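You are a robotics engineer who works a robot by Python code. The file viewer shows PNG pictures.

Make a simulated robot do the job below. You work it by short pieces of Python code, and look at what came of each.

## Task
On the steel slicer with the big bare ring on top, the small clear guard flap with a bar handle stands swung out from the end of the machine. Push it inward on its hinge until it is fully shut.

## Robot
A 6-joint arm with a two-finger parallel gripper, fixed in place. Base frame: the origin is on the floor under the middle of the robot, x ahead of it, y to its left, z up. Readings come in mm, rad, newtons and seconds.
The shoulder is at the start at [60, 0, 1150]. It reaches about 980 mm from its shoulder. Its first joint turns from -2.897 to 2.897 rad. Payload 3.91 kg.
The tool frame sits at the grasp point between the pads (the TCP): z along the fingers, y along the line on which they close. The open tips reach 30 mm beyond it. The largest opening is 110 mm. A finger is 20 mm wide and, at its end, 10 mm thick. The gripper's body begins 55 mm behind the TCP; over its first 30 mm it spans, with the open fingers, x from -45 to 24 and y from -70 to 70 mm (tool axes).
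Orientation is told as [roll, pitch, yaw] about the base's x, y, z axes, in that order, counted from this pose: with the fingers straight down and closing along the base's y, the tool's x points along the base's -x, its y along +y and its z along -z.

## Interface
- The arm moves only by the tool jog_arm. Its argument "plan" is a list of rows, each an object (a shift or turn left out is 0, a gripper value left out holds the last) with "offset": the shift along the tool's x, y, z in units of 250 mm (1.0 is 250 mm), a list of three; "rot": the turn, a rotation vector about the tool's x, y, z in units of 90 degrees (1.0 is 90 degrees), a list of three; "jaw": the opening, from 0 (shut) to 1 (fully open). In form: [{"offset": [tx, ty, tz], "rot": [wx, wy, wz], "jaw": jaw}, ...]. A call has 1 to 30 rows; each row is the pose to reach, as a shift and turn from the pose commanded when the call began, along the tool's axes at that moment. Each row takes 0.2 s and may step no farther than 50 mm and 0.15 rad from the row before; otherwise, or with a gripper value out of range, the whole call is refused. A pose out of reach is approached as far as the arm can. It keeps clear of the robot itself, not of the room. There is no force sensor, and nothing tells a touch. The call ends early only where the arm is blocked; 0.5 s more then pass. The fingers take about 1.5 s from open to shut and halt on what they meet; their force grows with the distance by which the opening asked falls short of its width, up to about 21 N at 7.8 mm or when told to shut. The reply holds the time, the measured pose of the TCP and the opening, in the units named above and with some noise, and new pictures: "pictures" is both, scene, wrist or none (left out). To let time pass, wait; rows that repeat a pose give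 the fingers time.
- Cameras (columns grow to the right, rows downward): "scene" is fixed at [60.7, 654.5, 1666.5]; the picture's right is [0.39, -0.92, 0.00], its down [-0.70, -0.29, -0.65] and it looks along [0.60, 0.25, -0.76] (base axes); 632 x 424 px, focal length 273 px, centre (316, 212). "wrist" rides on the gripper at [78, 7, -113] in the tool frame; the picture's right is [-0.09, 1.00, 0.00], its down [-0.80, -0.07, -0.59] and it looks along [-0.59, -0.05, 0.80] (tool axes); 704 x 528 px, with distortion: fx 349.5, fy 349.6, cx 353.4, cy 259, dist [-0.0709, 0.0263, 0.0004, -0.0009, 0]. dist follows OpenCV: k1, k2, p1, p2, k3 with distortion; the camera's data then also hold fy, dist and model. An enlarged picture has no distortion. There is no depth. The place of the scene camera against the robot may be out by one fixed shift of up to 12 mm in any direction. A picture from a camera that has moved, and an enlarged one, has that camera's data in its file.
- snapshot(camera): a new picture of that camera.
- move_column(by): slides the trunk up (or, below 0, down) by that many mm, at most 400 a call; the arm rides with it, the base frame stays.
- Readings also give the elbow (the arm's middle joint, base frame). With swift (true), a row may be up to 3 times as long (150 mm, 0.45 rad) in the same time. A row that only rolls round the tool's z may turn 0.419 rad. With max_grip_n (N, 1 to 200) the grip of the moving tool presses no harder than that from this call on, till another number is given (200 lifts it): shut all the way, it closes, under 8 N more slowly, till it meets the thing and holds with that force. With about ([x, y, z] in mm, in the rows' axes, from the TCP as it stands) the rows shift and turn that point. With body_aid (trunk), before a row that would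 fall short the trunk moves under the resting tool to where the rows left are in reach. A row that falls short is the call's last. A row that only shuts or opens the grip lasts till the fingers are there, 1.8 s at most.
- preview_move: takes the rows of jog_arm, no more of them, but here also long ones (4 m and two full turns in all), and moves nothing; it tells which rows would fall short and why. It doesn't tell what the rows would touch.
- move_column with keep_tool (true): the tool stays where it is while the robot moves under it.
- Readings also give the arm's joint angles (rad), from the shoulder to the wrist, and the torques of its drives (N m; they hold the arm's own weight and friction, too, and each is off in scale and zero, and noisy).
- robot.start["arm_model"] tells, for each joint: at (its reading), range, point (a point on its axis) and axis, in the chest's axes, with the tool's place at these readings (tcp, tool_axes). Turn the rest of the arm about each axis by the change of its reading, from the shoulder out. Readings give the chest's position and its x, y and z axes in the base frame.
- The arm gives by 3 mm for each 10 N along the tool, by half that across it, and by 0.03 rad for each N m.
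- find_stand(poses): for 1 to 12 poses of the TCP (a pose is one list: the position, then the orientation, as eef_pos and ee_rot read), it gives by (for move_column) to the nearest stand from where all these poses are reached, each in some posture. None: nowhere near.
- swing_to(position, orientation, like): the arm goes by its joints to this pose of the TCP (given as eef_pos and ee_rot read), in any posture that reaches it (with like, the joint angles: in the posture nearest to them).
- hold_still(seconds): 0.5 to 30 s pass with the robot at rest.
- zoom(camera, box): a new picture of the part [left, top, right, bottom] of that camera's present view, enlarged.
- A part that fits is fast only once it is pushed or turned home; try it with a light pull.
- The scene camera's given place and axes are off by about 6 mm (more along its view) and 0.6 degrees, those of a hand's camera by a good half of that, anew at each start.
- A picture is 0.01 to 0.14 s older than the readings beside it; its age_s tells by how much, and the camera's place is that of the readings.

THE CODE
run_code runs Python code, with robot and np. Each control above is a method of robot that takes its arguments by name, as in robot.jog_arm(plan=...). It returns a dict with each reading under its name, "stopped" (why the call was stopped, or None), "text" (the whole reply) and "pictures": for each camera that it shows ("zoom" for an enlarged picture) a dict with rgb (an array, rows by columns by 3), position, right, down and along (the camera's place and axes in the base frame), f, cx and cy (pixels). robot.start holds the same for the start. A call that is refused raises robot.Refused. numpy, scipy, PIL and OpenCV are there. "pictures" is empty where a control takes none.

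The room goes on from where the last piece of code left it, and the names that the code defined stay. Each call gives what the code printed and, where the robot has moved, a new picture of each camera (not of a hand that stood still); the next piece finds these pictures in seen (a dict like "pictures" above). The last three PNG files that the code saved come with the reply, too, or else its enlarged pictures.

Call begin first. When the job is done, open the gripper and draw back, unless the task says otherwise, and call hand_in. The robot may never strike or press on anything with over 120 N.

Request:
begin()

```text
The code runs in /workdir/runs/start0.
t: 0.0
eef_pos: [305.9, 420.3, 1245.4]
ee_rot: [-0.001, 0.0, 0.0]
finger_gap: 110.0
joint angles: [-1.042, 0.218, 0.0, 1.677, 0.0, 1.246, 1.042]
joint torques: [-0.27, -14.0, 0.03, -8.41, 0.03, -0.01, 0.05]
elbow: [121.3, 107.3, 1535.2]
trunk travel left (down, up): [-575.0, 35.0]
chest position: [1.2, 1.9, 1149.6]
chest axes: [[1.0, -0.0003, 0.0], [0.0003, 1.0, -0.0001], [0.0, 0.0001, 1.0]]
at 0 s; pictures: scene, wrist
```

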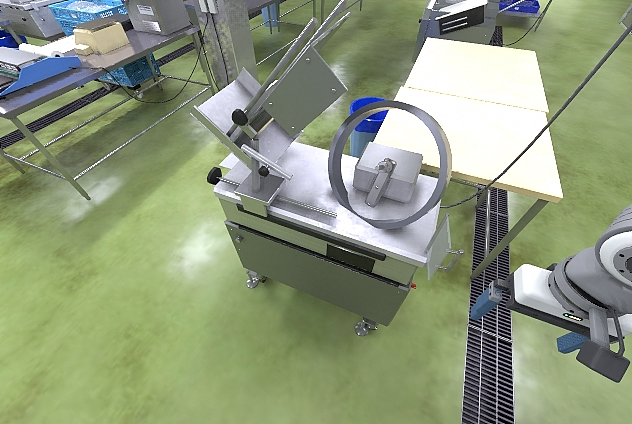

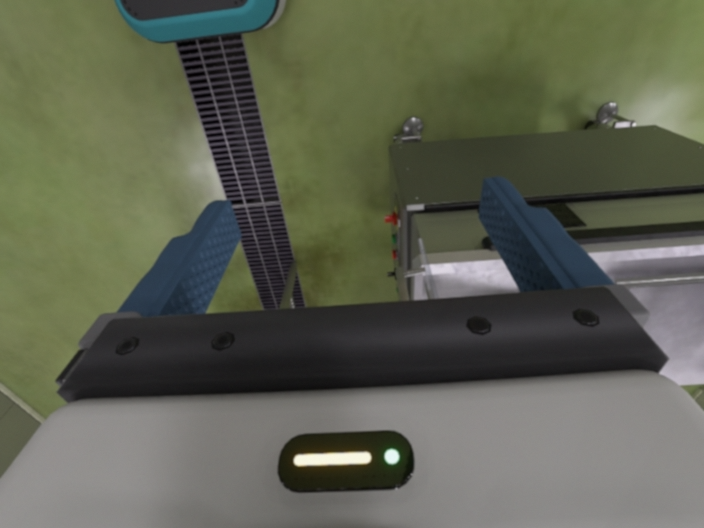

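```python
print(robot.start.keys())
print(robot.start['arm_model'])
for k,v in robot.start['pictures'].items():
    print(k,{a:b for a,b in v.items() if a!='rgb'})
from PIL import Image
r=robot.zoom(camera='scene',box=[390,190,496,300])
Image.fromarray(r['pictures']['zoom']['rgb']).save('z1.png')
print({a:b for a,b in r['pictures']['zoom'].items() if a!='rgb'})
r=robot.zoom(camera='scene',box=[290,80,520,350])
Image.fromarray(r['pictures']['zoom']['rgb']).save('z2.png')
r=robot.zoom(camera='wrist',box=[360,180,500,320])
Image.fromarray(r['pictures']['zoom']['rgb']).save('z3.png')
```

```text
dict_keys(['stopped', 'text', 't', 'eef_pos', 'ee_rot', 'finger_gap', 'joint angles', 'joint torques', 'elbow', 'trunk travel left (down, up)', 'chest position', 'chest axes', 'pictures', 'arm_model'])
{'at': [-1.04266, 0.21747, 0.0, 1.67744, -0.00017, 1.24669, 1.04249], 'range': [[-2.86234, 2.86234], [-1.46608, 2.05949], [0.0, 0.0], [0.03491, 2.56563], [-2.86234, 2.86234], [-2.00713, 2.00713], [-3.00197, 3.00197]], 'point': [[60.0, -0.1, -159.8], [60.0, -0.1, 0.2], [73.0, 22.3, 117.3], [122.0, 106.3, 382.6], [184.6, 213.6, 380.8], [304.8, 419.6, 300.7], [304.9, 419.7, 230.7]], 'axis': [[0.0, 0.0001, -1.0], [-0.8637, 0.5039, 0.0], [0.0, 0.0, 0.0], [-0.8637, 0.5039, 0.0], [0.4777, 0.8188, -0.3183], [-0.8638, 0.5039, -0.0001], [0.0002, 0.0001, -1.0]], 'slides': [False, False, False, False, False, False, False], 'tcp': [304.9, 419.7, 95.7], 'tool_axes': [[-1.0, -0.0003, -0.0002], [-0.0003, 1.0, 0.0001], [0.0002, 0.0001, -1.0]]}
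scene {'position': array([  60.7,  654.5, 1666.5]), 'right': array([ 0.3877, -0.9218,  0.    ]), 'down': array([-0.6988, -0.2939, -0.6521]), 'along': array([ 0.6011,  0.2528, -0.7581]), 'f': 272.9, 'cx': 316.0, 'cy': 212.0, 'age_s': 0.041}
wrist {'position': array([ 226.5,  426.4, 1357.8]), 'right': array([ 0.0876,  0.9961, -0.0011]), 'down': array([ 0.8008, -0.0698,  0.5948]), 'along': array([ 0.5925, -0.053 , -0.8038]), 'f': 349.5, 'cx': 353.4, 'cy': 259.0, 'fy': 349.6, 'dist': array([-0.0709,  0.0263,  0.0004, -0.0009,  0.    ]), 'model': 'radial', 'age_s': 0.034}
{'position': array([  60.7,  654.5, 1666.5]), 'right': array([ 0.3877, -0.9218,  0.    ]), 'down': array([-0.6988, -0.2939, -0.6521]), 'along': array([ 0.6011,  0.2528, -0.7581]), 'f': 1052.0, 'cx': -173.5, 'cy': 84.8, 'age_s': 0.041}
at 0 s; pictures: z1.png, z2.png, z3.png
```

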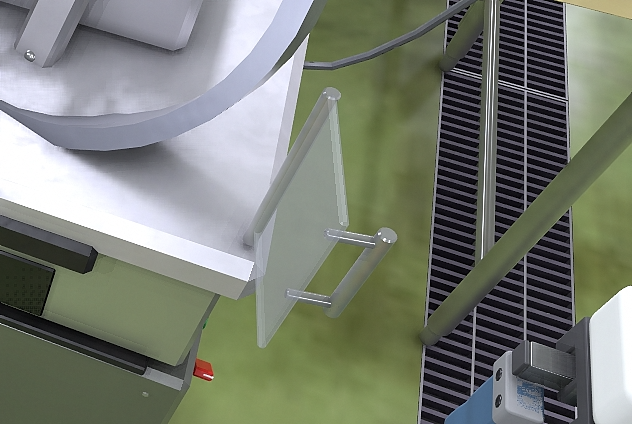

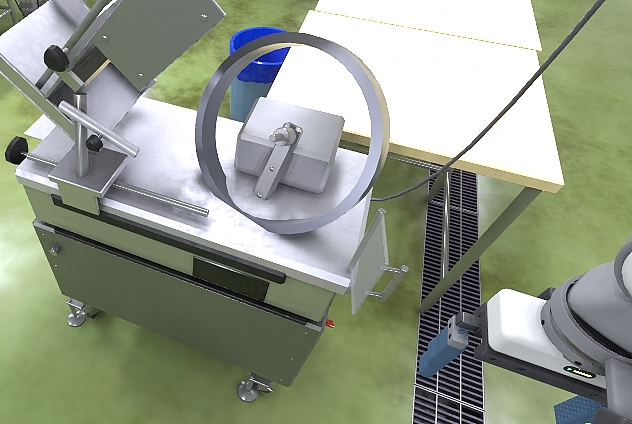

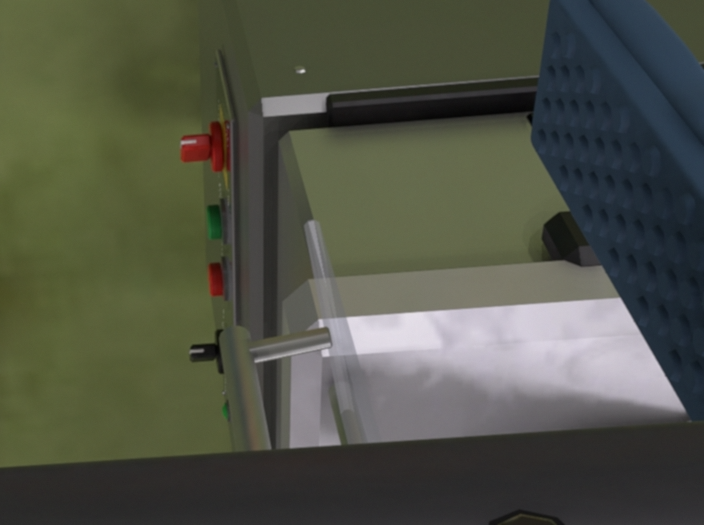

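```python
import cv2
from scipy.spatial.transform import Rotation as R
def ray(p,u,v):
    if 'dist' in p and p.get('dist') is not None:
        K=np.array([[p['f'],0,p['cx']],[0,p.get('fy',p['f']),p['cy']],[0,0,1]])
        x,y=cv2.undistortPoints(np.array([[[u,v]]],float),K,np.array(p['dist']))[0,0]
    else:
        x=(u-p['cx'])/p['f']; y=(v-p['cy'])/p['f']
    d=np.array(p['along'])+x*np.array(p['right'])+y*np.array(p['down'])
    return np.array(p['position'],float),d/np.linalg.norm(d)
def tri(*rays):
    A=np.zeros((3,3));b=np.zeros(3)
    for o,d in rays:
        M=np.eye(3)-np.outer(d,d);A+=M;b+=M@o
    X=np.linalg.solve(A,b)
    return X.round(1),[round(float(np.linalg.norm(np.cross(X-o,d))),1) for o,d in rays]
def atz(r,z):
    o,d=r; return (o+d*(z-o[2])/d[2]).round(1)
def proj(p,X):
    X=np.array(X,float)-p['position']
    c=np.array([X@p['right'],X@p['down'],X@p['along']])
    if 'dist' in p and p.get('dist') is not None:
        K=np.array([[p['f'],0,p['cx']],[0,p.get('fy',p['f']),p['cy']],[0,0,1]])
        return cv2.projectPoints(c.reshape(1,3),np.zeros(3),np.zeros(3),K,np.array(p['dist']))[0][0,0]
    return np.array([p['cx']+p['f']*c[0]/c[2],p['cy']+p['f']*c[1]/c[2]])
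s1=robot.zoom(camera='scene',box=[390,190,496,300])['pictures']['zoom']
w1=robot.zoom(camera='wrist',box=[360,180,500,320])['pictures']['zoom']
print('flap bottom free',tri(ray(s1,262,346),ray(w1,313,223)))
print('low standoff flap',tri(ray(s1,288,293),ray(w1,330,338)))
print('handle bottom',tri(ray(s1,332,313),ray(w1,235,332)))
print('table corner top',tri(ray(s1,248,281),ray(w1,323,318)))
print('red',tri(ray(s1,210,373),ray(w1,184,148)))
for z in (850,870,890,910): print(z,atz(ray(s1,248,243),z))
for z in (1000,1020,1040,1060,1080): print(z,atz(ray(s1,331,94),z),atz(ray(s1,346,224),z),atz(ray(s1,386,236),z))
```

```text
flap bottom free (array([514.5, 497.2, 942.9]), [7.4, 7.4])
low standoff flap (array([535.8, 496.4, 987.9]), [7.4, 7.4])
handle bottom (array([539. , 462.5, 976.8]), [7.6, 7.6])
table corner top (array([591.7, 508.7, 906.2]), [8.4, 8.4])
red (array([680.3, 468. , 596.2]), [8.6, 8.6])
850 [681.9 501.2 850. ]
870 [666.7 505.  870. ]
890 [651.4 508.7 890. ]
910 [636.2 512.5 910. ]
1000 [ 742.1  487.1 1000. ] [ 613.3  464.  1000. ] [ 613.8  435.7 1000. ]
1020 [ 721.7  492.1 1020. ] [ 596.7  469.8 1020. ] [ 597.2  442.2 1020. ]
1040 [ 701.2  497.2 1040. ] [ 580.1  475.5 1040. ] [ 580.6  448.8 1040. ]
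1060 [ 680.8  502.2 1060. ] [ 563.6  481.2 1060. ] [ 564.   455.4 1060. ]
1080 [ 660.3  507.2 1080. ] [ 547.   486.9 1080. ] [ 547.4  461.9 1080. ]
at 0 s; pictures: 005_zoom.png, 006_zoom.png
```

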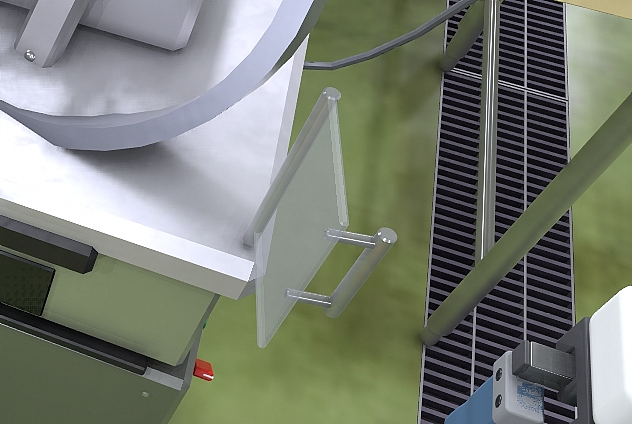

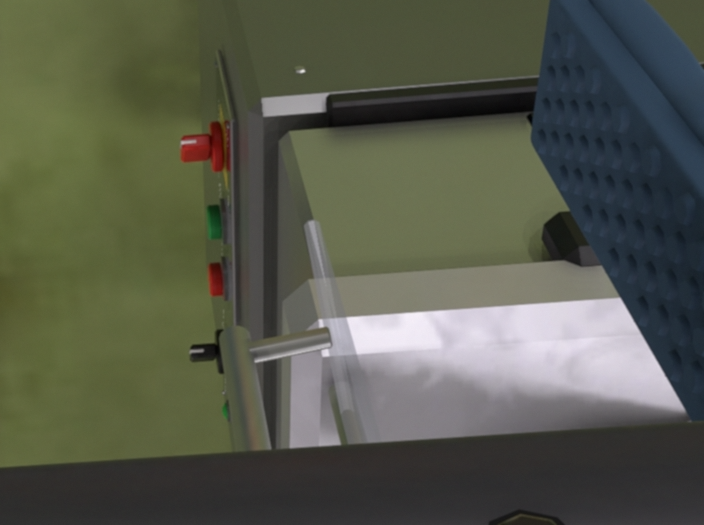

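```python
R0=np.diag([-1.,1,-1])
def Rm(rpy): return R.from_euler('xyz',rpy).as_matrix()@R0
state={'p':np.array(robot.start['eef_pos'],float),'R':Rm(robot.start['ee_rot'])}
def upd(r):
    state['p']=np.array(r['eef_pos'],float);state['R']=Rm(r['ee_rot']);state['r']=r
def rows_to(wps,step=30,astep=0.1,jaw=None):
    p0,Ra=state['p'],state['R']
    rows=[];pp,RR=p0,Ra
    for p,Rt in wps:
        p=np.array(p,float)
        if Rt is None: Rt=RR
        elif np.shape(Rt)==(3,): Rt=Rm(Rt)
        rv=R.from_matrix(RR.T@Rt).as_rotvec()
        n=max(1,int(np.ceil(max(np.linalg.norm(p-pp)/step,np.linalg.norm(rv)/astep))))
        for i in range(1,n+1):
            q=pp+(p-pp)*i/n; Q=RR@R.from_rotvec(rv*i/n).as_matrix()
            row={'offset':(Ra.T@(q-p0)/250).tolist(),'rot':(R.from_matrix(Ra.T@Q).as_rotvec()/(np.pi/2)).tolist()}
            if jaw is not None: row['jaw']=jaw
            rows.append(row)
        pp,RR=p,Rt
    return rows
def show(r):
    print('t',r['t'],'stopped',r['stopped'],'pos',r['eef_pos'],'rot',r['ee_rot'],'gap',r['finger_gap'],'\n q',r['joint angles'],'\n tq',r['joint torques'],'elbow',r['elbow'])
def go(wps,step=30,astep=0.1,jaw=None,pictures='both',**k):
    rows=rows_to(wps,step,astep,jaw)
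    assert len(rows)<=30,len(rows)
    r=robot.jog_arm(plan=rows,pictures=pictures,**k);upd(r);show(r);return r
def prev(wps):
    print(robot.preview_move(plan=rows_to(wps,150,0.45))['text'])
prev([([350,430,1245],[0,-0.5,0])])
r=go([([350,430,1245],[0,-0.5,0])])
wA=r['pictures']['wrist']
```

```text
every row is in reach
t 1.9 stopped None pos [348.8, 430.6, 1244.8] rot [0.006, -0.502, -0.004] gap 110.0 
 q [-1.152, 0.194, 0.0, 1.778, -0.541, 1.018, 1.408] 
 tq [-0.42, -13.91, 0.22, -8.72, -0.28, -0.11, -0.05] elbow [104.8, 105.9, 1536.1]
at 2 s; pictures: scene, wrist
```

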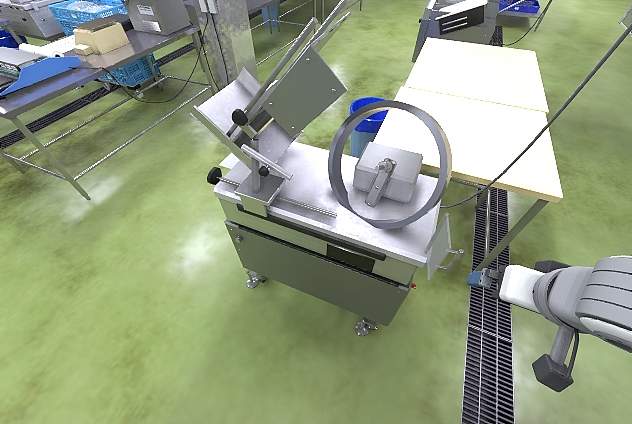

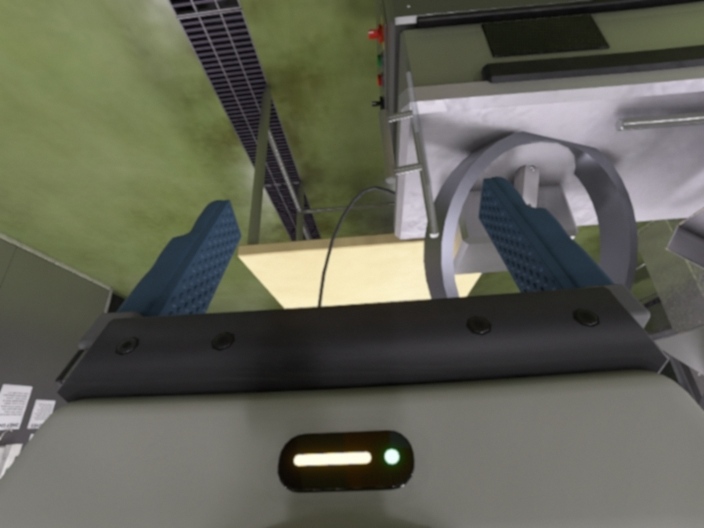

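```python
zA=robot.zoom(camera='wrist',box=[300,55,550,250])['pictures']['zoom']
Image.fromarray(zA['rgb']).save('zA.png')
r=go([([370,260,1245],[0,-0.55,0.45])])
wB=r['pictures']['wrist']
c=proj(wB,[590,495,1020]);print(c)
zB=robot.zoom(camera='wrist',box=[int(c[0]-125),int(c[1]-95),int(c[0]+125),int(c[1]+100)])['pictures']['zoom']
Image.fromarray(zB['rgb']).save('zB.png')
```

```text
t 3.5 stopped None pos [368.2, 257.5, 1248.2] rot [0.003, -0.549, 0.448] gap 110.0 
 q [-0.782, -0.22, 0.0, 2.238, -0.295, 0.62, 0.531] 
 tq [-0.76, -5.54, -0.04, -9.09, -0.19, -0.44, 0.04] elbow [23.8, -34.8, 1549.3]
[442.9726093 181.4030732]
at 4 s; pictures: scene, wrist, zA.png, zB.png
```

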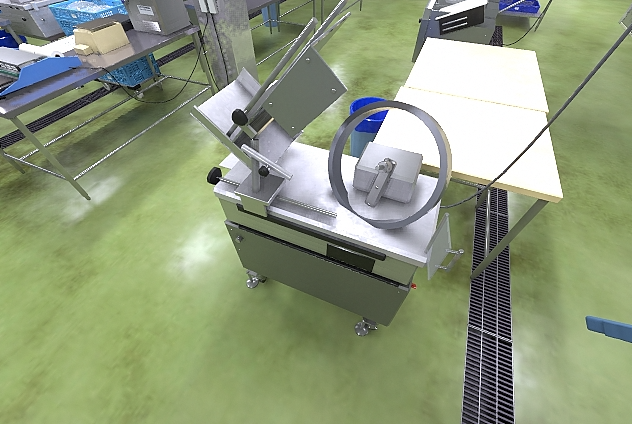

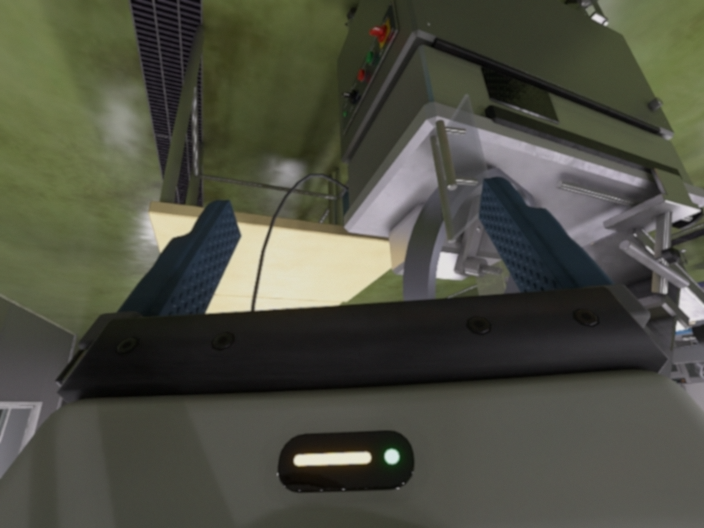

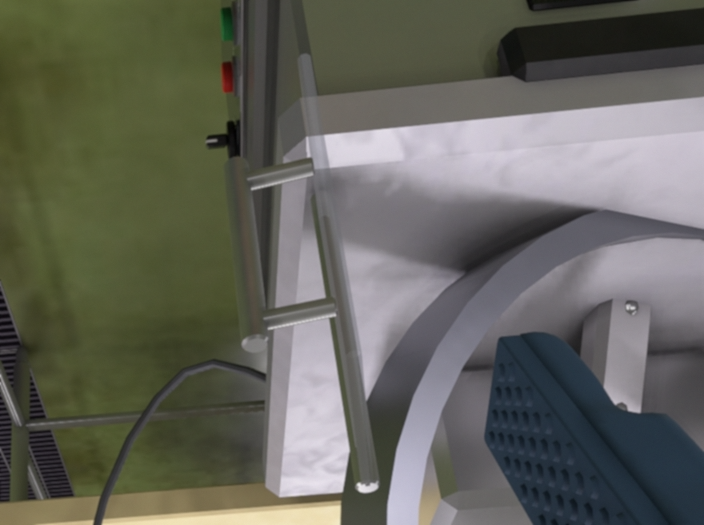

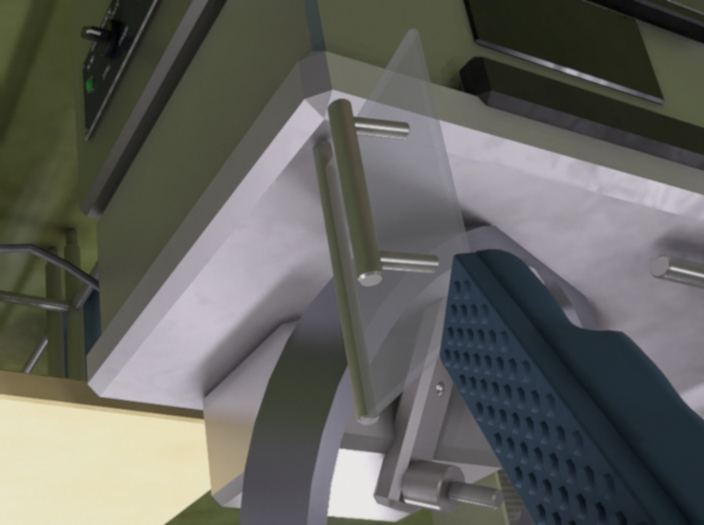

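```python
pts={'post top':((367,487),(367,418),(331,94)),
'post bot':((319,197),(322,148),(248,243)),
'handle top':((254,343),(370,278),(386,236)),
'handle bot':((237,160),(340,105),(332,313)),
'low standoff':((312,167),(408,130),(288,293)),
'up standoff':((335,307),(437,264),(327,232)),
'flap bot free':((305,56),(414,30),(262,346)),
'red':(None,None,None)}
for k,(a,b,c) in pts.items():
    if a: print(k,tri(ray(zA,*a),ray(zB,*b)),tri(ray(zA,*a),ray(zB,*b),ray(s1,*c)))
print('far corner',tri(ray(zA,278,496),ray(zB,100,397)))
print('rod end',tri(ray(wA,620,125),ray(zB,660,268)))
```

```text
post top (array([ 623.1,  518.5, 1096.8]), [1.3, 1.3]) (array([ 627.9,  517.4, 1099.2]), [3.5, 6.2, 9.7])
post bot (array([620.7, 517.4, 908.9]), [0.3, 0.3]) (array([623.7, 516.1, 912.1]), [4.3, 4.7, 9.0])
handle top (array([ 539.2,  464. , 1069.2]), [0.6, 0.6]) (array([ 543.9,  463.3, 1070.9]), [3.7, 5.3, 8.9])
handle bot (array([539.4, 465.5, 963.6]), [0.1, 0.1]) (array([540.6, 462.7, 970. ]), [5.8, 5.0, 10.6])
low standoff (array([531.4, 498.1, 979.2]), [1.3, 1.3]) (array([535.2, 496.7, 983. ]), [4.4, 6.7, 11.0])
up standoff (array([ 531.3,  498.3, 1059.8]), [0.9, 0.9]) (array([ 536.6,  497.6, 1062.2]), [4.4, 6.5, 10.8])
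flap bot free (array([514.8, 499.7, 927.3]), [1.1, 1.1]) (array([516.7, 497.1, 933.7]), [4.7, 6.3, 10.7])
far corner (array([998.7, 511.2, 902.8]), [0.3, 0.3])
rod end (array([640.8, 836. , 919.8]), [0.4, 0.4])
at 4 s; pictures: none, as the robot has not moved
```

```python
sc=seen['scene']
print('ring bottom',atz(ray(sc,386,229),912),atz(ray(zA,601,210),912))
print('front edge',atz(ray(zA,310,135),903),atz(ray(zA,700,102),903),atz(ray(zB,335,95),903),atz(ray(zB,700,200),903))
print('front edge top',atz(ray(zA,315,170),909),atz(ray(zA,700,128),909))
# cable: nearest ray pairs
for uv in [(370,189),(340,215),(326,260),(320,305)]:
    best=None
    cb=np.array([(348,190),(330,178),(310,176),(290,190),(272,222),(262,260),(255,310)],float)
    for i in range(len(cb)-1):
        for t in np.linspace(0,1,20):
            X,e=tri(ray(wA,*uv),ray(wB,*(cb[i]*(1-t)+cb[i+1]*t)))
            if best is None or e[0]<best[1][0]: best=(X,e)
    print('cable',best)
am=robot.start['arm_model']
def fk(q,chest):
    T=np.eye(4)
    for i in range(7):
        ax=np.array(am['axis'][i]); 
        if np.linalg.norm(ax)<.5: continue
        Q=R.from_rotvec(ax/np.linalg.norm(ax)*(q[i]-am['at'][i])).as_matrix();P=np.array(am['point'][i])
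        A=np.eye(4);A[:3,:3]=Q;A[:3,3]=P-Q@P;T=T@A
    return T[:3,:3]@am['tcp']+T[:3,3]+chest, T[:3,:3]@np.array(am['tool_axes']).T
from scipy.optimize import least_squares
def ik(p,Rt,q0,chest):
    def f(q):
        a,b=fk(q,chest);return np.r_[(a-p)/300,R.from_matrix(b.T@Rt).as_rotvec(),q[2]]
    s=least_squares(f,q0);return s.x,s.cost
H=np.array([622,518.])
def pose(phi,nn,uu=58,z=1035,tilt=35,dyaw=0):
    a=np.radians(phi);u=np.array([np.cos(a),np.sin(a)]);n=np.array([-np.sin(a),np.cos(a)])
    Rt=Rm([0,-np.radians(tilt),np.radians(phi-90+dyaw)])
    tip=np.r_[H+uu*u+nn*n,z]
    return tip-30*Rt[:,2],Rt
for cz in (1150,950,850):
    q=np.array(state['r']['joint angles']);print(cz)
    for phi in (191,170,150,130,110,90):
        p,Rt=pose(phi,12);q,c=ik(p,Rt,q,np.array([1,2,cz]));print(phi,p.round(),q.round(2),round(c,6))
```

```text
ring bottom [681.3 652.7 912. ] [648.4 685.7 912. ]
front edge [582.4 510.1 903. ] [585.1 716.7 903. ] [584.7 503.6 903. ] [584.9 813.7 903. ]
front edge top [601.  513.6 909. ] [596.9 720.3 909. ]
cable (array([948.4, 446.9, 782.8]), [0.3, 0.3])
cable (array([1050.9,  359.8,  787.1]), [0.2, 0.2])
cable (array([1066. ,  316.8,  913.6]), [0.8, 0.8])
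cable (array([1063.2,  300.4, 1037.6]), [1.4, 1.4])
1150
191 [ 571.  478. 1060.] [-0.6   0.8   0.    1.36  0.76  0.87 -1.64] 0.0
170 [ 560.  499. 1060.] [-0.67  0.73  0.    1.49  0.77  0.57 -1.31] 0.0
150 [ 557.  522. 1060.] [-0.76  0.72  0.    1.52  0.49  0.35 -0.7 ] 0.0
130 [ 562.  544. 1060.] [-0.85  0.75 -0.    1.45 -0.26  0.34  0.37] 0.0
110 [ 575.  563. 1060.] [-0.91  0.84  0.    1.28 -0.6   0.57  1.  ] 0.0
90 [ 593.  576. 1060.] [-0.95  0.98  0.    1.   -0.65  0.88  1.3 ] 0.0
950
191 [ 571.  478. 1060.] [-0.6   0.65 -0.    1.08  0.6   1.22 -1.32] 0.0
170 [ 560.  499. 1060.] [-0.67  0.55 -0.    1.23  0.49  0.93 -0.94] 0.0
150 [ 557.  522. 1060.] [-0.76  0.53  0.    1.27  0.24  0.76 -0.41] 0.0
130 [ 562.  544. 1060.] [-0.85  0.58 -0.    1.19 -0.12  0.77  0.21] 0.0
110 [ 575.  563. 1060.] [-0.91  0.7   0.    0.99 -0.38  0.96  0.7 ] 0.0
90 [ 593.  576. 1060.] [-0.95  0.92 -0.    0.57 -0.5   1.3   1.  ] 0.0
850
191 [ 571.  478. 1060.] [-0.6   0.69  0.    0.74  0.56  1.47 -1.15] 0.0
170 [ 560.  499. 1060.] [-0.67  0.56  0.    0.95  0.42  1.18 -0.8 ] 0.0
150 [ 557.  522. 1060.] [-0.76  0.54  0.    0.99  0.19  1.03 -0.33] 0.0
130 [ 562.  544. 1060.] [-0.85  0.6   0.    0.89 -0.1   1.05  0.17] 0.0
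110 [ 575.  563. 1060.] [-0.91  0.77  0.    0.59 -0.33  1.27  0.58] 0.0
90 [ 593.  576. 1060.] [-0.95  0.99  0.    0.2  -0.49  1.53  0.85] 0.00308
at 4 s; pictures: none, as the robot has not moved
```

```python
r=robot.move_column(by=-150,keep_tool=True);upd(r);show(r);print(r['chest position'])
q=np.array(r['joint angles'])
for phi in (191,170,150,130,110,90,85):
    p,Rt=pose(phi,10,60,1030,45);q,c=ik(p,Rt,q,np.array(r['chest position']));print(phi,p.round(),q.round(2),round(c,6))
p,Rt=pose(191,110,60,1130,45);print(p)
prev([(p,Rt)])
r=go([(p,Rt)],jaw=0,step=25,astep=0.08)
```

```text
t 6.3 stopped None pos [369.8, 258.2, 1248.4] rot [0.001, -0.547, 0.447] gap 110.0 
 q [-0.784, -0.269, 0.0, 1.866, -0.202, 1.031, 0.396] 
 tq [-0.36, -4.7, -0.02, -8.93, -0.21, -0.61, 0.08] elbow [7.5, -49.8, 1393.6]
[0.7, 0.0, 1000.3]
191 [ 569.  476. 1051.] [-0.56  0.65 -0.    1.29  0.86  1.06 -1.6 ] 0.0
170 [ 557.  498. 1051.] [-0.65  0.55 -0.    1.47  0.86  0.69 -1.32] 0.0
150 [ 554.  521. 1051.] [-0.75  0.52  0.    1.52  0.56  0.39 -0.74] 0.0
130 [ 560.  544. 1051.] [-0.86  0.56 -0.    1.45 -0.32  0.37  0.42] 0.0
110 [ 572.  564. 1051.] [-0.94  0.67  0.    1.27 -0.71  0.65  1.05] 0.0
90 [ 591.  578. 1051.] [-0.98  0.85 -0.    0.93 -0.77  1.01  1.29] 0.0
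85 [ 596.  580. 1051.] [-0.99  0.91 -0.    0.82 -0.77  1.11  1.32] 0.0
[ 588.13902852  377.74901296 1151.21320344]
every row is in reach
t 10.2 stopped None pos [586.7, 377.4, 1149.4] rot [0.0, -0.78, 1.771] gap 0.0 
 q [-0.401, 0.524, 0.0, 1.236, 0.798, 1.295, -1.562] 
 tq [-0.45, -19.77, 0.02, -8.53, 0.8, -0.1, 0.0] elbow [274.5, 91.3, 1327.1]
at 10 s; pictures: scene, wrist
```

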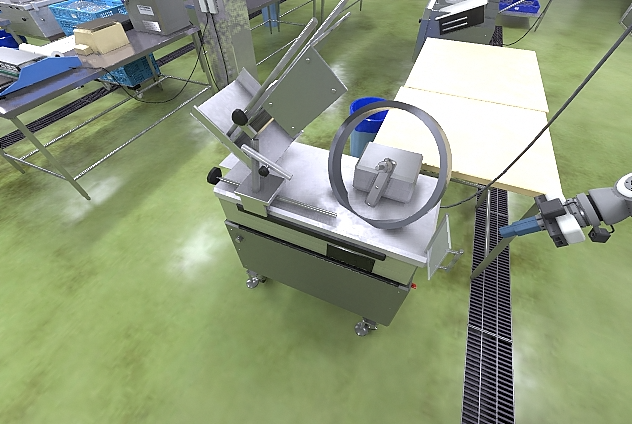

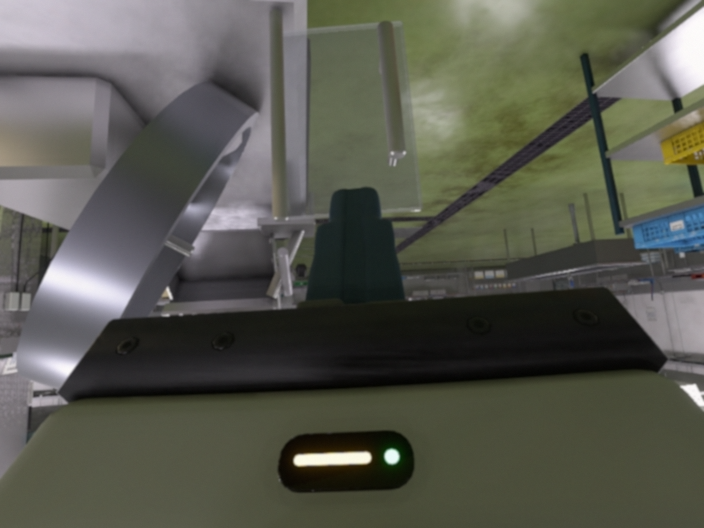

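```python
wC=seen['wrist']
zC=robot.zoom(camera='wrist',box=[190,0,510,240])['pictures']['zoom']
from PIL import ImageDraw
def overlay(p,P,name):
    im=Image.fromarray(p['rgb']).copy();d=ImageDraw.Draw(im)
    for X in P:
        u,v=proj(p,X);d.ellipse([u-3,v-3,u+3,v+3],outline=(255,0,0))
    im.save(name)
P=[(623.1,518.5,1096.8),(620.7,517.4,908.9),(539.2,464,1069.2),(539.4,465.5,963.6),(531.4,498.1,979.2),(531.3,498.3,1059.8),(514.8,499.7,927.3)]
overlay(zC,P,'zC.png')
```

```text
at 10 s; pictures: zC.png
```

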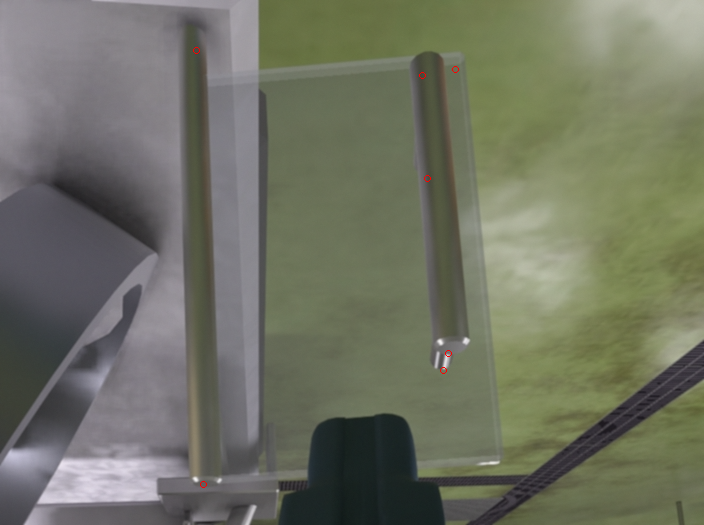

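```python
for k,c in {'post top':(206,481),'post bot':(195,30),'handle top':(452,344),'handle bot':(427,62),'up standoff':(440,367),'flap bot free':(463,55)}.items():
    a,b,_=pts[k];print(k,tri(ray(zA,*a),ray(zB,*b),ray(zC,*c)))
print('top free',tri(ray(zA,354,353),ray(zC,498,462)))
r=go([pose(191,25,60,1040,45)],step=15)
zD=robot.zoom(camera='scene',box=[410,190,530,290])['pictures']['zoom']
```

```text
post top (array([ 622.5,  518.2, 1096.6]), [1.7, 0.8, 1.0])
post bot (array([622.3, 517. , 905.2]), [2.0, 2.4, 4.2])
handle top (array([ 538.9,  463.5, 1068.3]), [1.6, 0.6, 2.0])
handle bot (array([539.3, 464.7, 962.4]), [1.3, 1.5, 2.7])
up standoff (array([ 532.3,  498.8, 1058.8]), [1.1, 0.9, 0.5])
flap bot free (array([514. , 498.2, 926.4]), [2.8, 1.3, 3.6])
top free (array([ 513.4,  498.7, 1097. ]), [0.9, 0.9])
t 12.4 stopped None pos [576.2, 463.0, 1061.3] rot [0.003, -0.787, 1.756] gap 0.0 
 q [-0.532, 0.641, 0.0, 1.279, 0.853, 1.089, -1.592] 
 tq [-0.28, -22.28, 0.04, -8.57, 0.76, -0.06, 0.0] elbow [288.8, 138.9, 1296.7]
at 12 s; pictures: scene, wrist, 020_zoom.png
```

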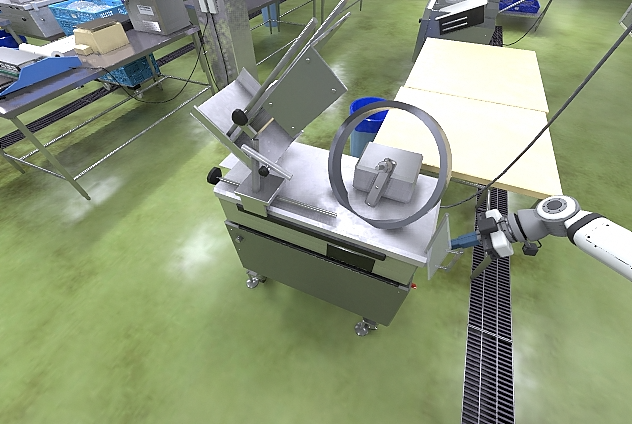

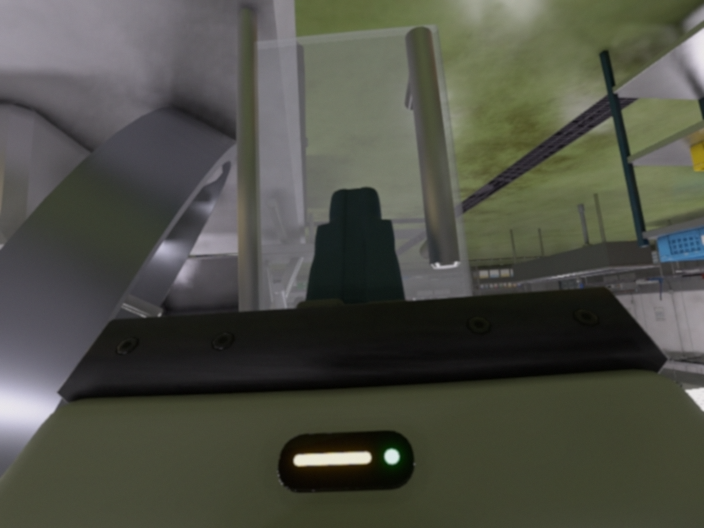

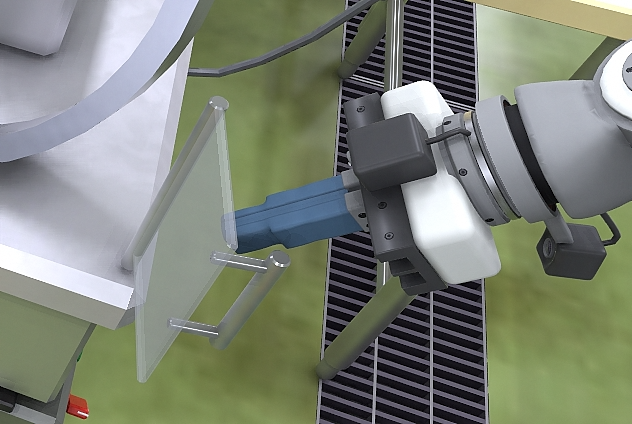

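```python
H=np.array([622.3,517.8])
wps=[pose(191,17,61,1037,45),pose(191,12,61,1035,45),pose(190,10,61,1035,45)]+[pose(ph,10,61,1035,45) for ph in np.arange(188,154,-2.)]
r=go(wps,step=6)
zD=robot.zoom(camera='scene',box=[390,190,510,290])['pictures']['zoom']
```

```text
t 17.1 stopped None pos [550.0, 513.9, 1058.0] rot [-0.001, -0.788, 1.151] gap 0.0 
 q [-0.724, 0.504, 0.0, 1.524, 0.703, 0.471, -0.956] 
 tq [-0.45, -20.24, 0.12, -8.73, 0.28, -0.52, 0.01] elbow [232.5, 149.2, 1332.0]
at 17 s; pictures: scene, wrist, 023_zoom.png
```

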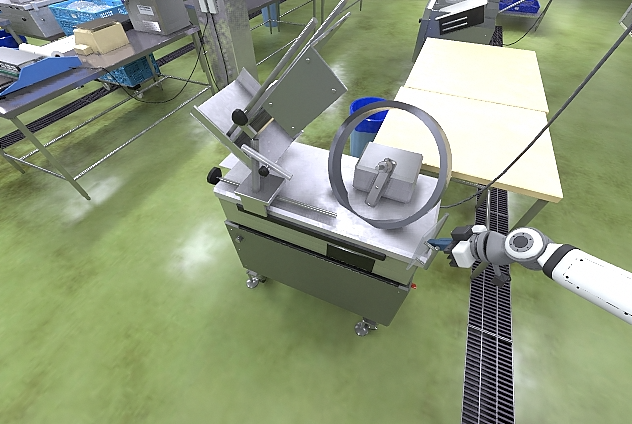

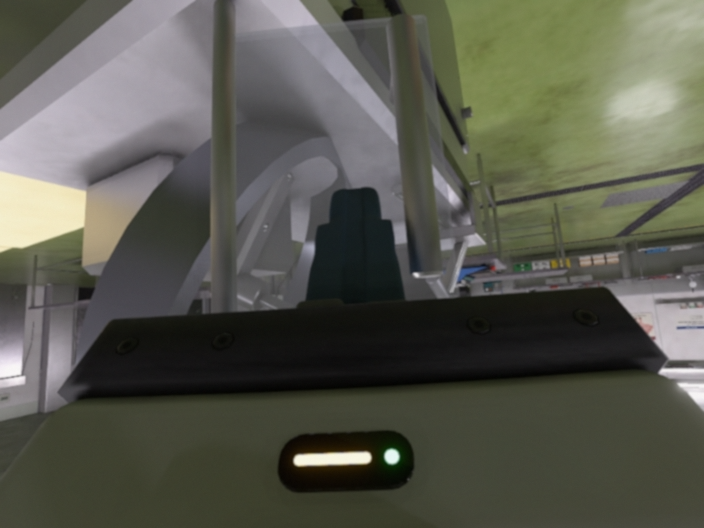

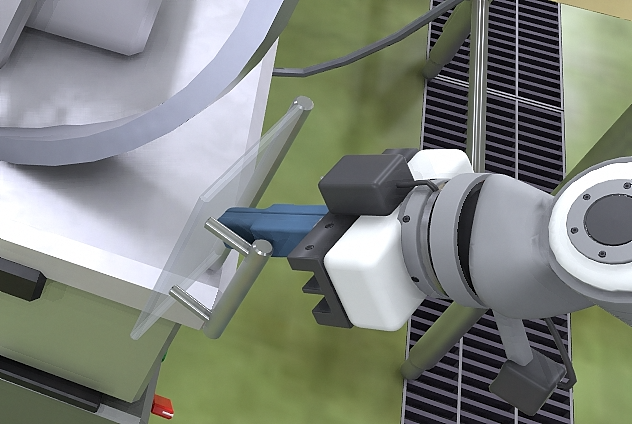

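```python
wps=[pose(ph,10,61,1035,45) for ph in np.arange(154,109,-2.)]
r=go(wps,step=6)
zE=robot.zoom(camera='scene',box=[380,190,500,290])['pictures']['zoom']
```

```text
t 22.0 stopped None pos [572.3, 564.5, 1054.8] rot [-0.001, -0.784, 0.349] gap 0.0 
 q [-0.939, 0.665, 0.0, 1.253, -0.705, 0.654, 1.035] 
 tq [-0.49, -22.46, 0.16, -9.15, -0.46, -0.36, 0.09] elbow [224.3, 223.1, 1293.8]
at 22 s; pictures: scene, wrist, 026_zoom.png
```

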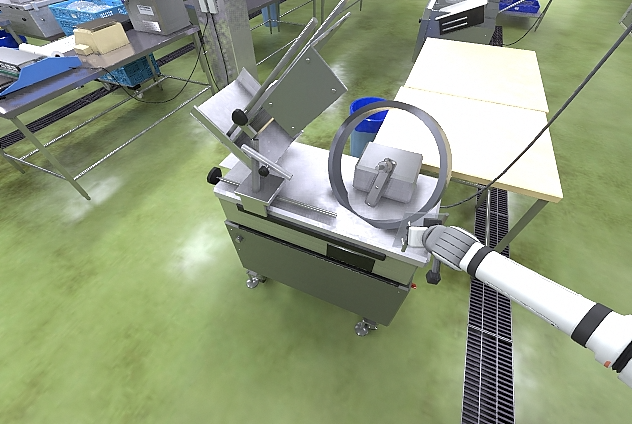

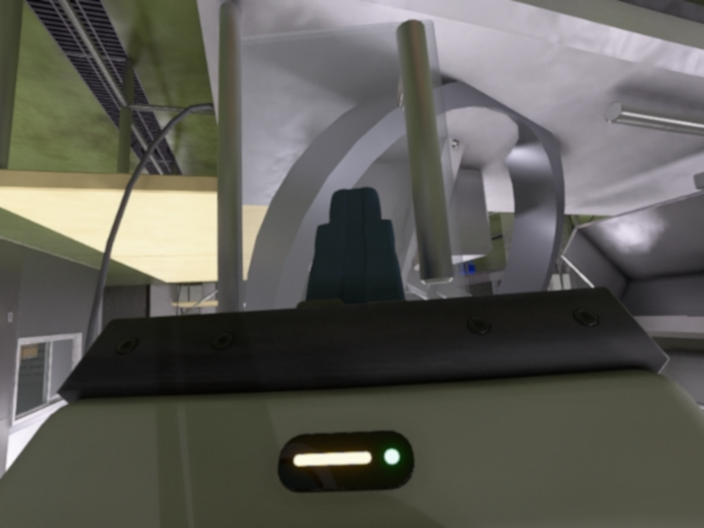

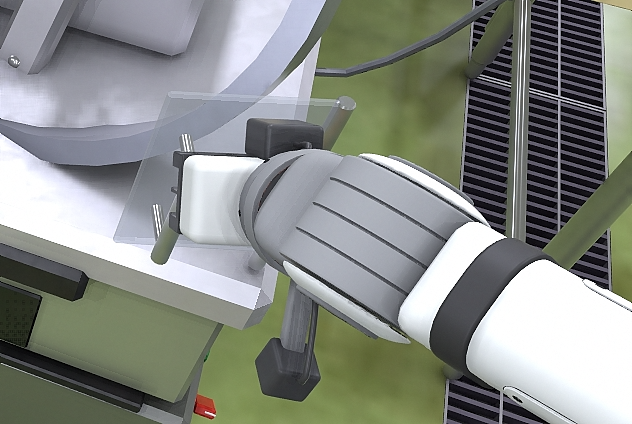

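```python
def ang(p,a,b,z=1097):
    A=atz(ray(p,*a),z);B=atz(ray(p,*b),z);d=B-A
    return round(np.degrees(np.arctan2(d[1],d[0]))%360,1),round(np.linalg.norm(d),1),A,B
print(ang(s1,(331,94),(346,224)),ang(zE,(346,103),(168,92)))
wps=[pose(ph,10,61,1035,45) for ph in np.arange(108.5,95.9,-1.25)]
r=go(wps,step=6)
zF=robot.zoom(camera='scene',box=[380,180,486,280])['pictures']['zoom']
Image.fromarray(zF['rgb']).save('zF.png')
```

```text
(np.float64(190.1), np.float64(111.8), array([ 643. ,  511.5, 1097. ]), array([ 532.9,  491.8, 1097. ])) (np.float64(108.0), np.float64(113.1), array([ 643.5,  511. , 1097. ]), array([ 608.5,  618.5, 1097. ]))
t 24.6 stopped None pos [583.0, 576.4, 1057.1] rot [0.002, -0.784, 0.109] gap 0.0 
 q [-0.974, 0.782, 0.0, 1.04, -0.754, 0.902, 1.22] 
 tq [0.39, -24.18, 0.19, -9.49, -0.52, -0.31, 0.01] elbow [232.2, 250.6, 1258.0]
at 25 s; pictures: scene, wrist, zF.png
```

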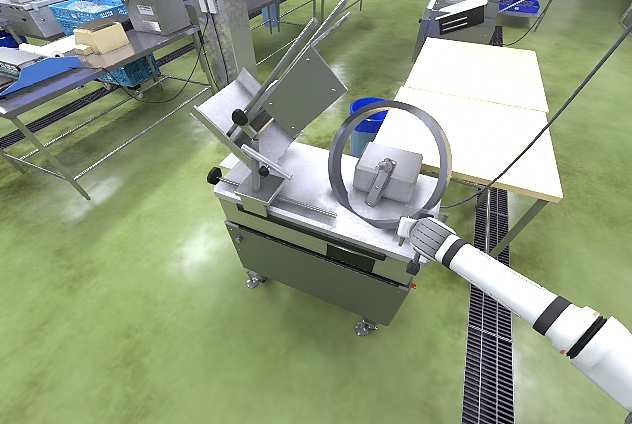

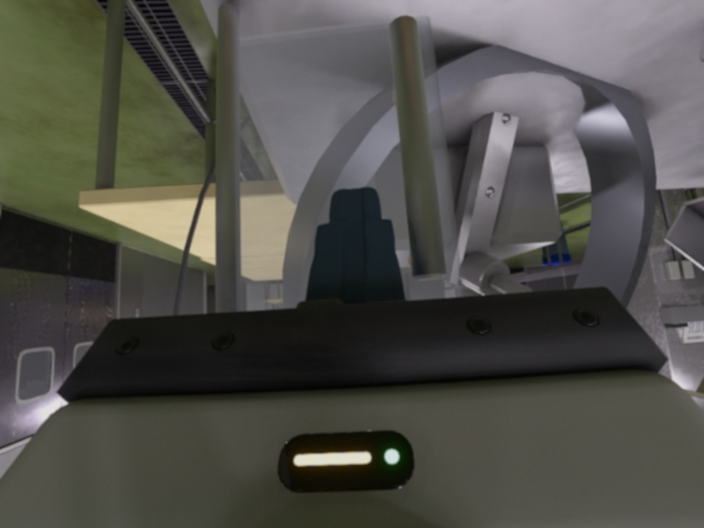

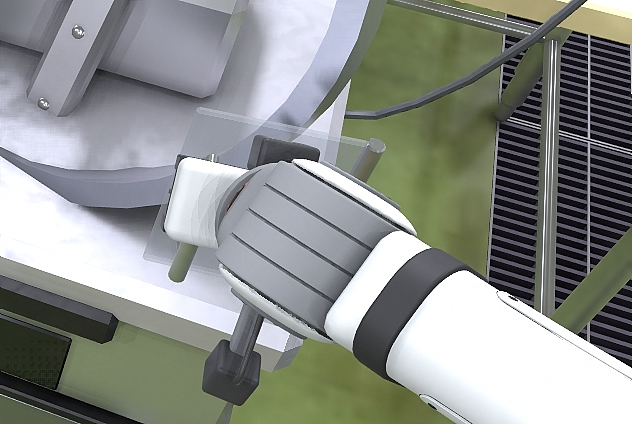

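```python
print(ang(zF,(377,146),(197,109)))
print('front edge in scene', ang(zF,(0,240),(280,350),905))
log=[]
def nudge(d,zoom=True):
    off=state['R'].T@np.array(d,float)/250
    r=robot.jog_arm(plan=[{'offset':(off/2).tolist()},{'offset':off.tolist()},{'offset':off.tolist()}]);upd(r)
    T=[r['joint torques']];Ps=[r['eef_pos']]
    for i in range(2):
        h=robot.hold_still(seconds=0.5);T.append(h['joint torques']);Ps.append(h['eef_pos'])
    z=robot.zoom(camera='scene',box=[380,180,486,280])['pictures']['zoom']
    log.append(z);print(r['stopped'],np.mean(Ps,0).round(1),np.mean(T,0).round(2),r['ee_rot'])
    return r
for i in range(3): nudge([1.5,0.1,0])
def strip(zs,name):
    ims=[cv2.resize(z['rgb'][85:175,170:400],None,fx=3,fy=3,interpolation=cv2.INTER_CUBIC) for z in zs]
    Image.fromarray(np.vstack(ims)).save(name)
strip([zF]+log,'strip.png')
```

```text
(np.float64(96.4), np.float64(113.7), array([ 643.3,  510.2, 1097. ]), array([ 630.6,  623.2, 1097. ]))
front edge in scene (np.float64(266.0), np.float64(223.4), array([618.6, 731.7, 905. ]), array([603. , 508.8, 905. ]))
None [ 587.1  574.8 1056.8] [-4.000e-01 -2.424e+01  2.000e-02 -9.110e+00 -5.400e-01 -3.200e-01
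  3.000e-02] [0.002, -0.784, 0.109]
None [ 588.4  574.8 1056. ] [ -0.34 -24.31   0.04  -9.16  -0.53  -0.29   0.03] [0.002, -0.784, 0.109]
None [ 590.1  574.8 1056.7] [ -0.4  -24.25   0.03  -9.22  -0.54  -0.28   0.04] [0.002, -0.784, 0.109]
at 30 s; pictures: scene, wrist, strip.png
```

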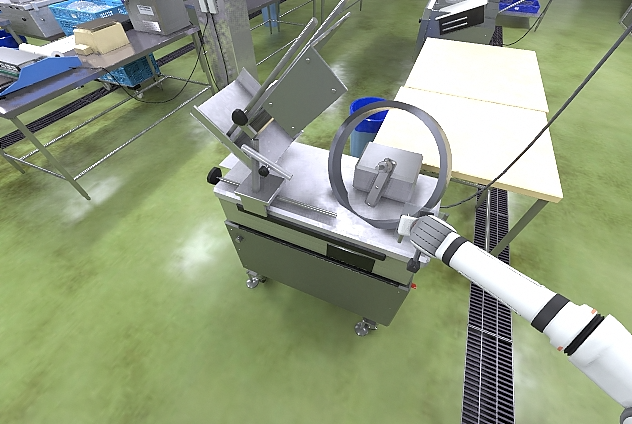

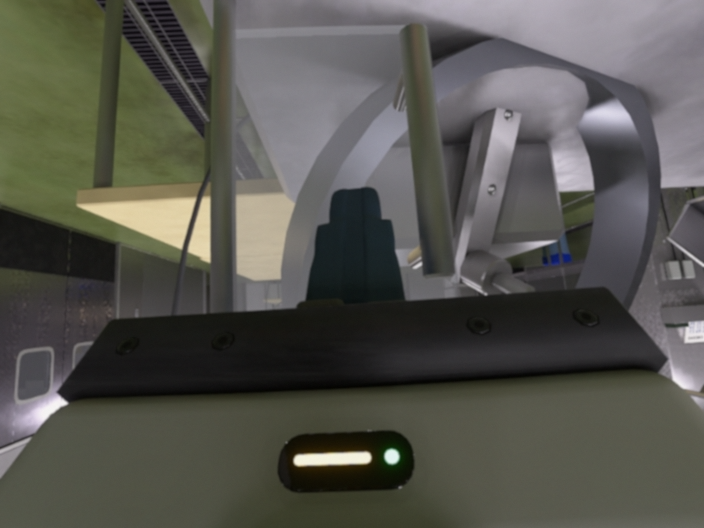

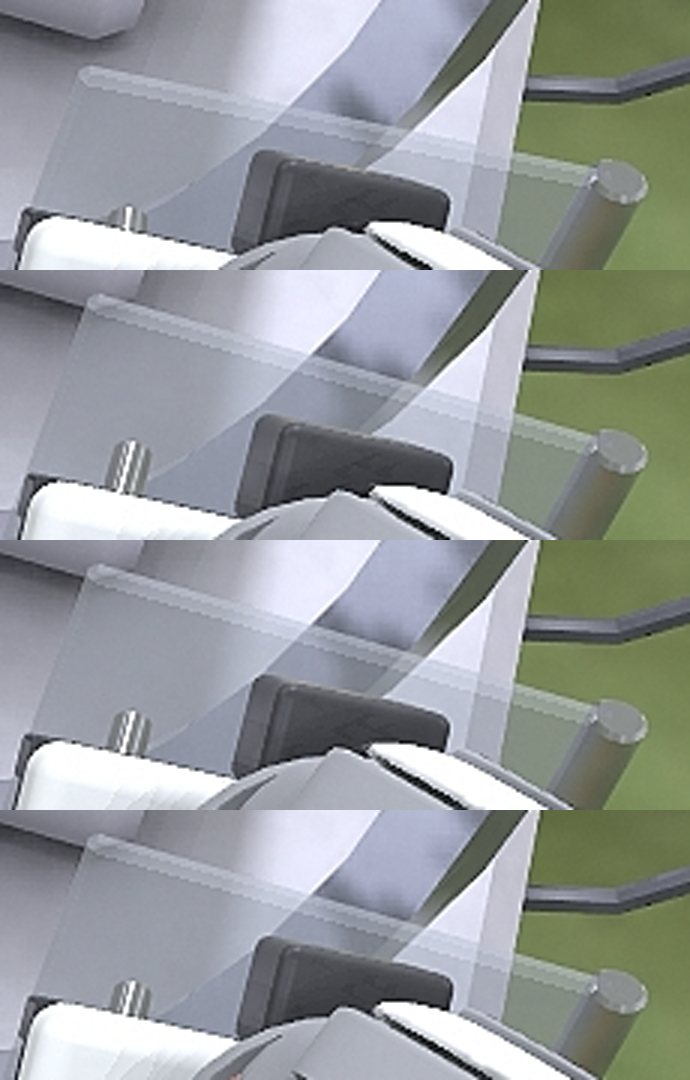

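```python
np.set_printoptions(suppress=True)
print(ang(log[-1],(377,146),(198.7,93.7)))
base=None
for i in range(4):
    r=nudge([1.3,0,0])
    if abs(r['joint torques'][0]+0.4)>3: break
strip(log[2:],'strip.png')
```

```text
(np.float64(89.2), np.float64(114.6), array([ 643.3,  510.2, 1097. ]), array([ 644.9,  624.8, 1097. ]))
None [ 592.8  575.4 1056.7] [ -0.14 -24.27   0.01  -8.99  -0.55  -0.31   0.03] [0.002, -0.784, 0.109]
None [ 592.8  575.5 1056.7] [  0.31 -24.29   0.05  -9.69  -0.75  -0.62   0.01] [0.002, -0.782, 0.107]
None [ 592.3  575.  1057.5] [  1.14 -25.3    0.06 -10.59  -1.13  -0.96  -0.01] [0.0, -0.779, 0.109]
None [ 592.   574.5 1057.7] [  2.43 -24.74   0.09 -10.56  -1.32  -1.04   0.  ] [0.0, -0.779, 0.109]
at 37 s; pictures: scene, wrist, strip.png
```

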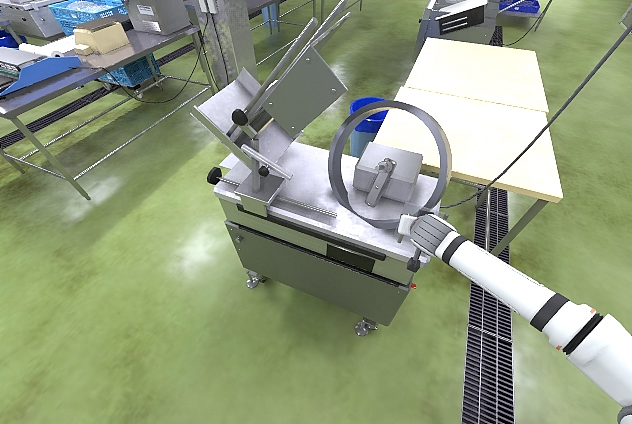

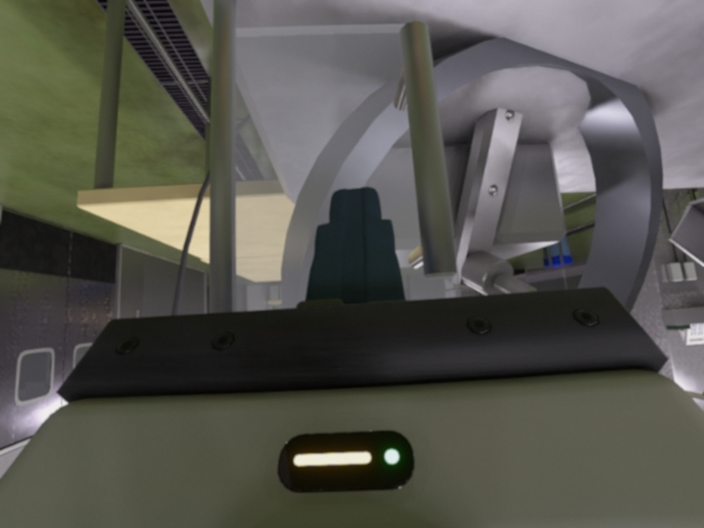

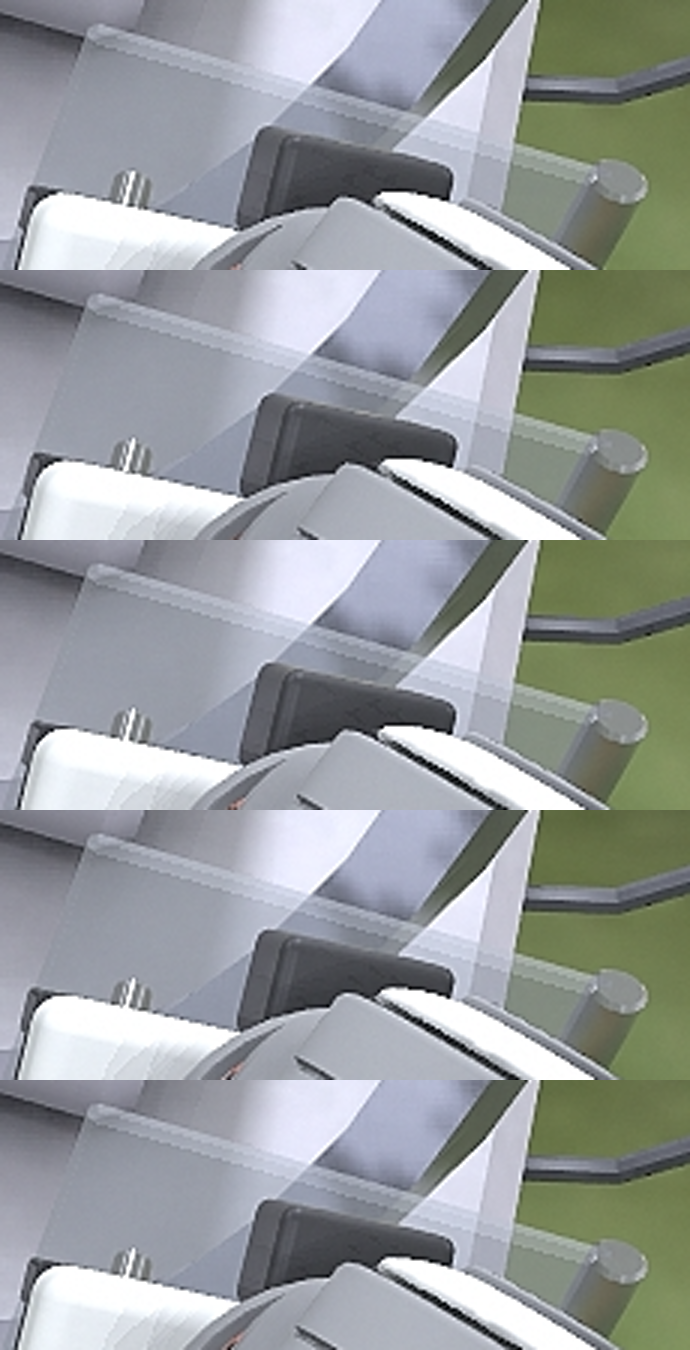

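```python
p=state['p'].copy();Rt=state['R'].copy()
zt=Rt[:,2]
r=go([(p+[-12,0,3],Rt),(p+[-12,0,3]-110*zt,Rt)],step=12)
r=go([([400,430,1220],[0,-0.6,0.3])],step=25,jaw=1)
r=robot.hold_still(seconds=3);upd(r);show(r)
zG=robot.zoom(camera='scene',box=[380,180,486,280])['pictures']['zoom']
Image.fromarray(zG['rgb']).save('zG.png')
s_end=robot.snapshot(camera='scene')['pictures']['scene']
d=np.abs(s_end['rgb'].astype(int)-robot.start['pictures']['scene']['rgb'].astype(int)).sum(2)
Image.fromarray(np.clip(d*2,0,255).astype(np.uint8)).save('diff.png')
```

```text
t 39.6 stopped None pos [504.4, 567.3, 1137.7] rot [0.003, -0.783, 0.107] gap 0.0 
 q [-1.072, 0.599, 0.0, 1.145, -0.745, 1.025, 1.241] 
 tq [-0.31, -21.38, 0.09, -9.18, -0.51, -0.18, -0.02] elbow [182.9, 224.5, 1308.4]
t 41.9 stopped None pos [401.0, 431.3, 1220.3] rot [-0.009, -0.602, 0.305] gap 110.0 
 q [-1.049, 0.122, 0.0, 1.559, -0.468, 1.045, 0.897] 
 tq [-0.36, -12.51, 0.07, -9.36, -0.37, -0.35, 0.08] elbow [102.4, 75.3, 1390.4]
t 44.9 stopped None pos [401.1, 431.7, 1220.2] rot [-0.007, -0.605, 0.304] gap 110.0 
 q [-1.049, 0.124, 0.0, 1.559, -0.468, 1.045, 0.899] 
 tq [-0.37, -12.86, 0.08, -9.19, -0.41, -0.43, 0.04] elbow [102.4, 75.3, 1390.4]
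at 45 s; pictures: scene, wrist, zG.png, diff.png
```

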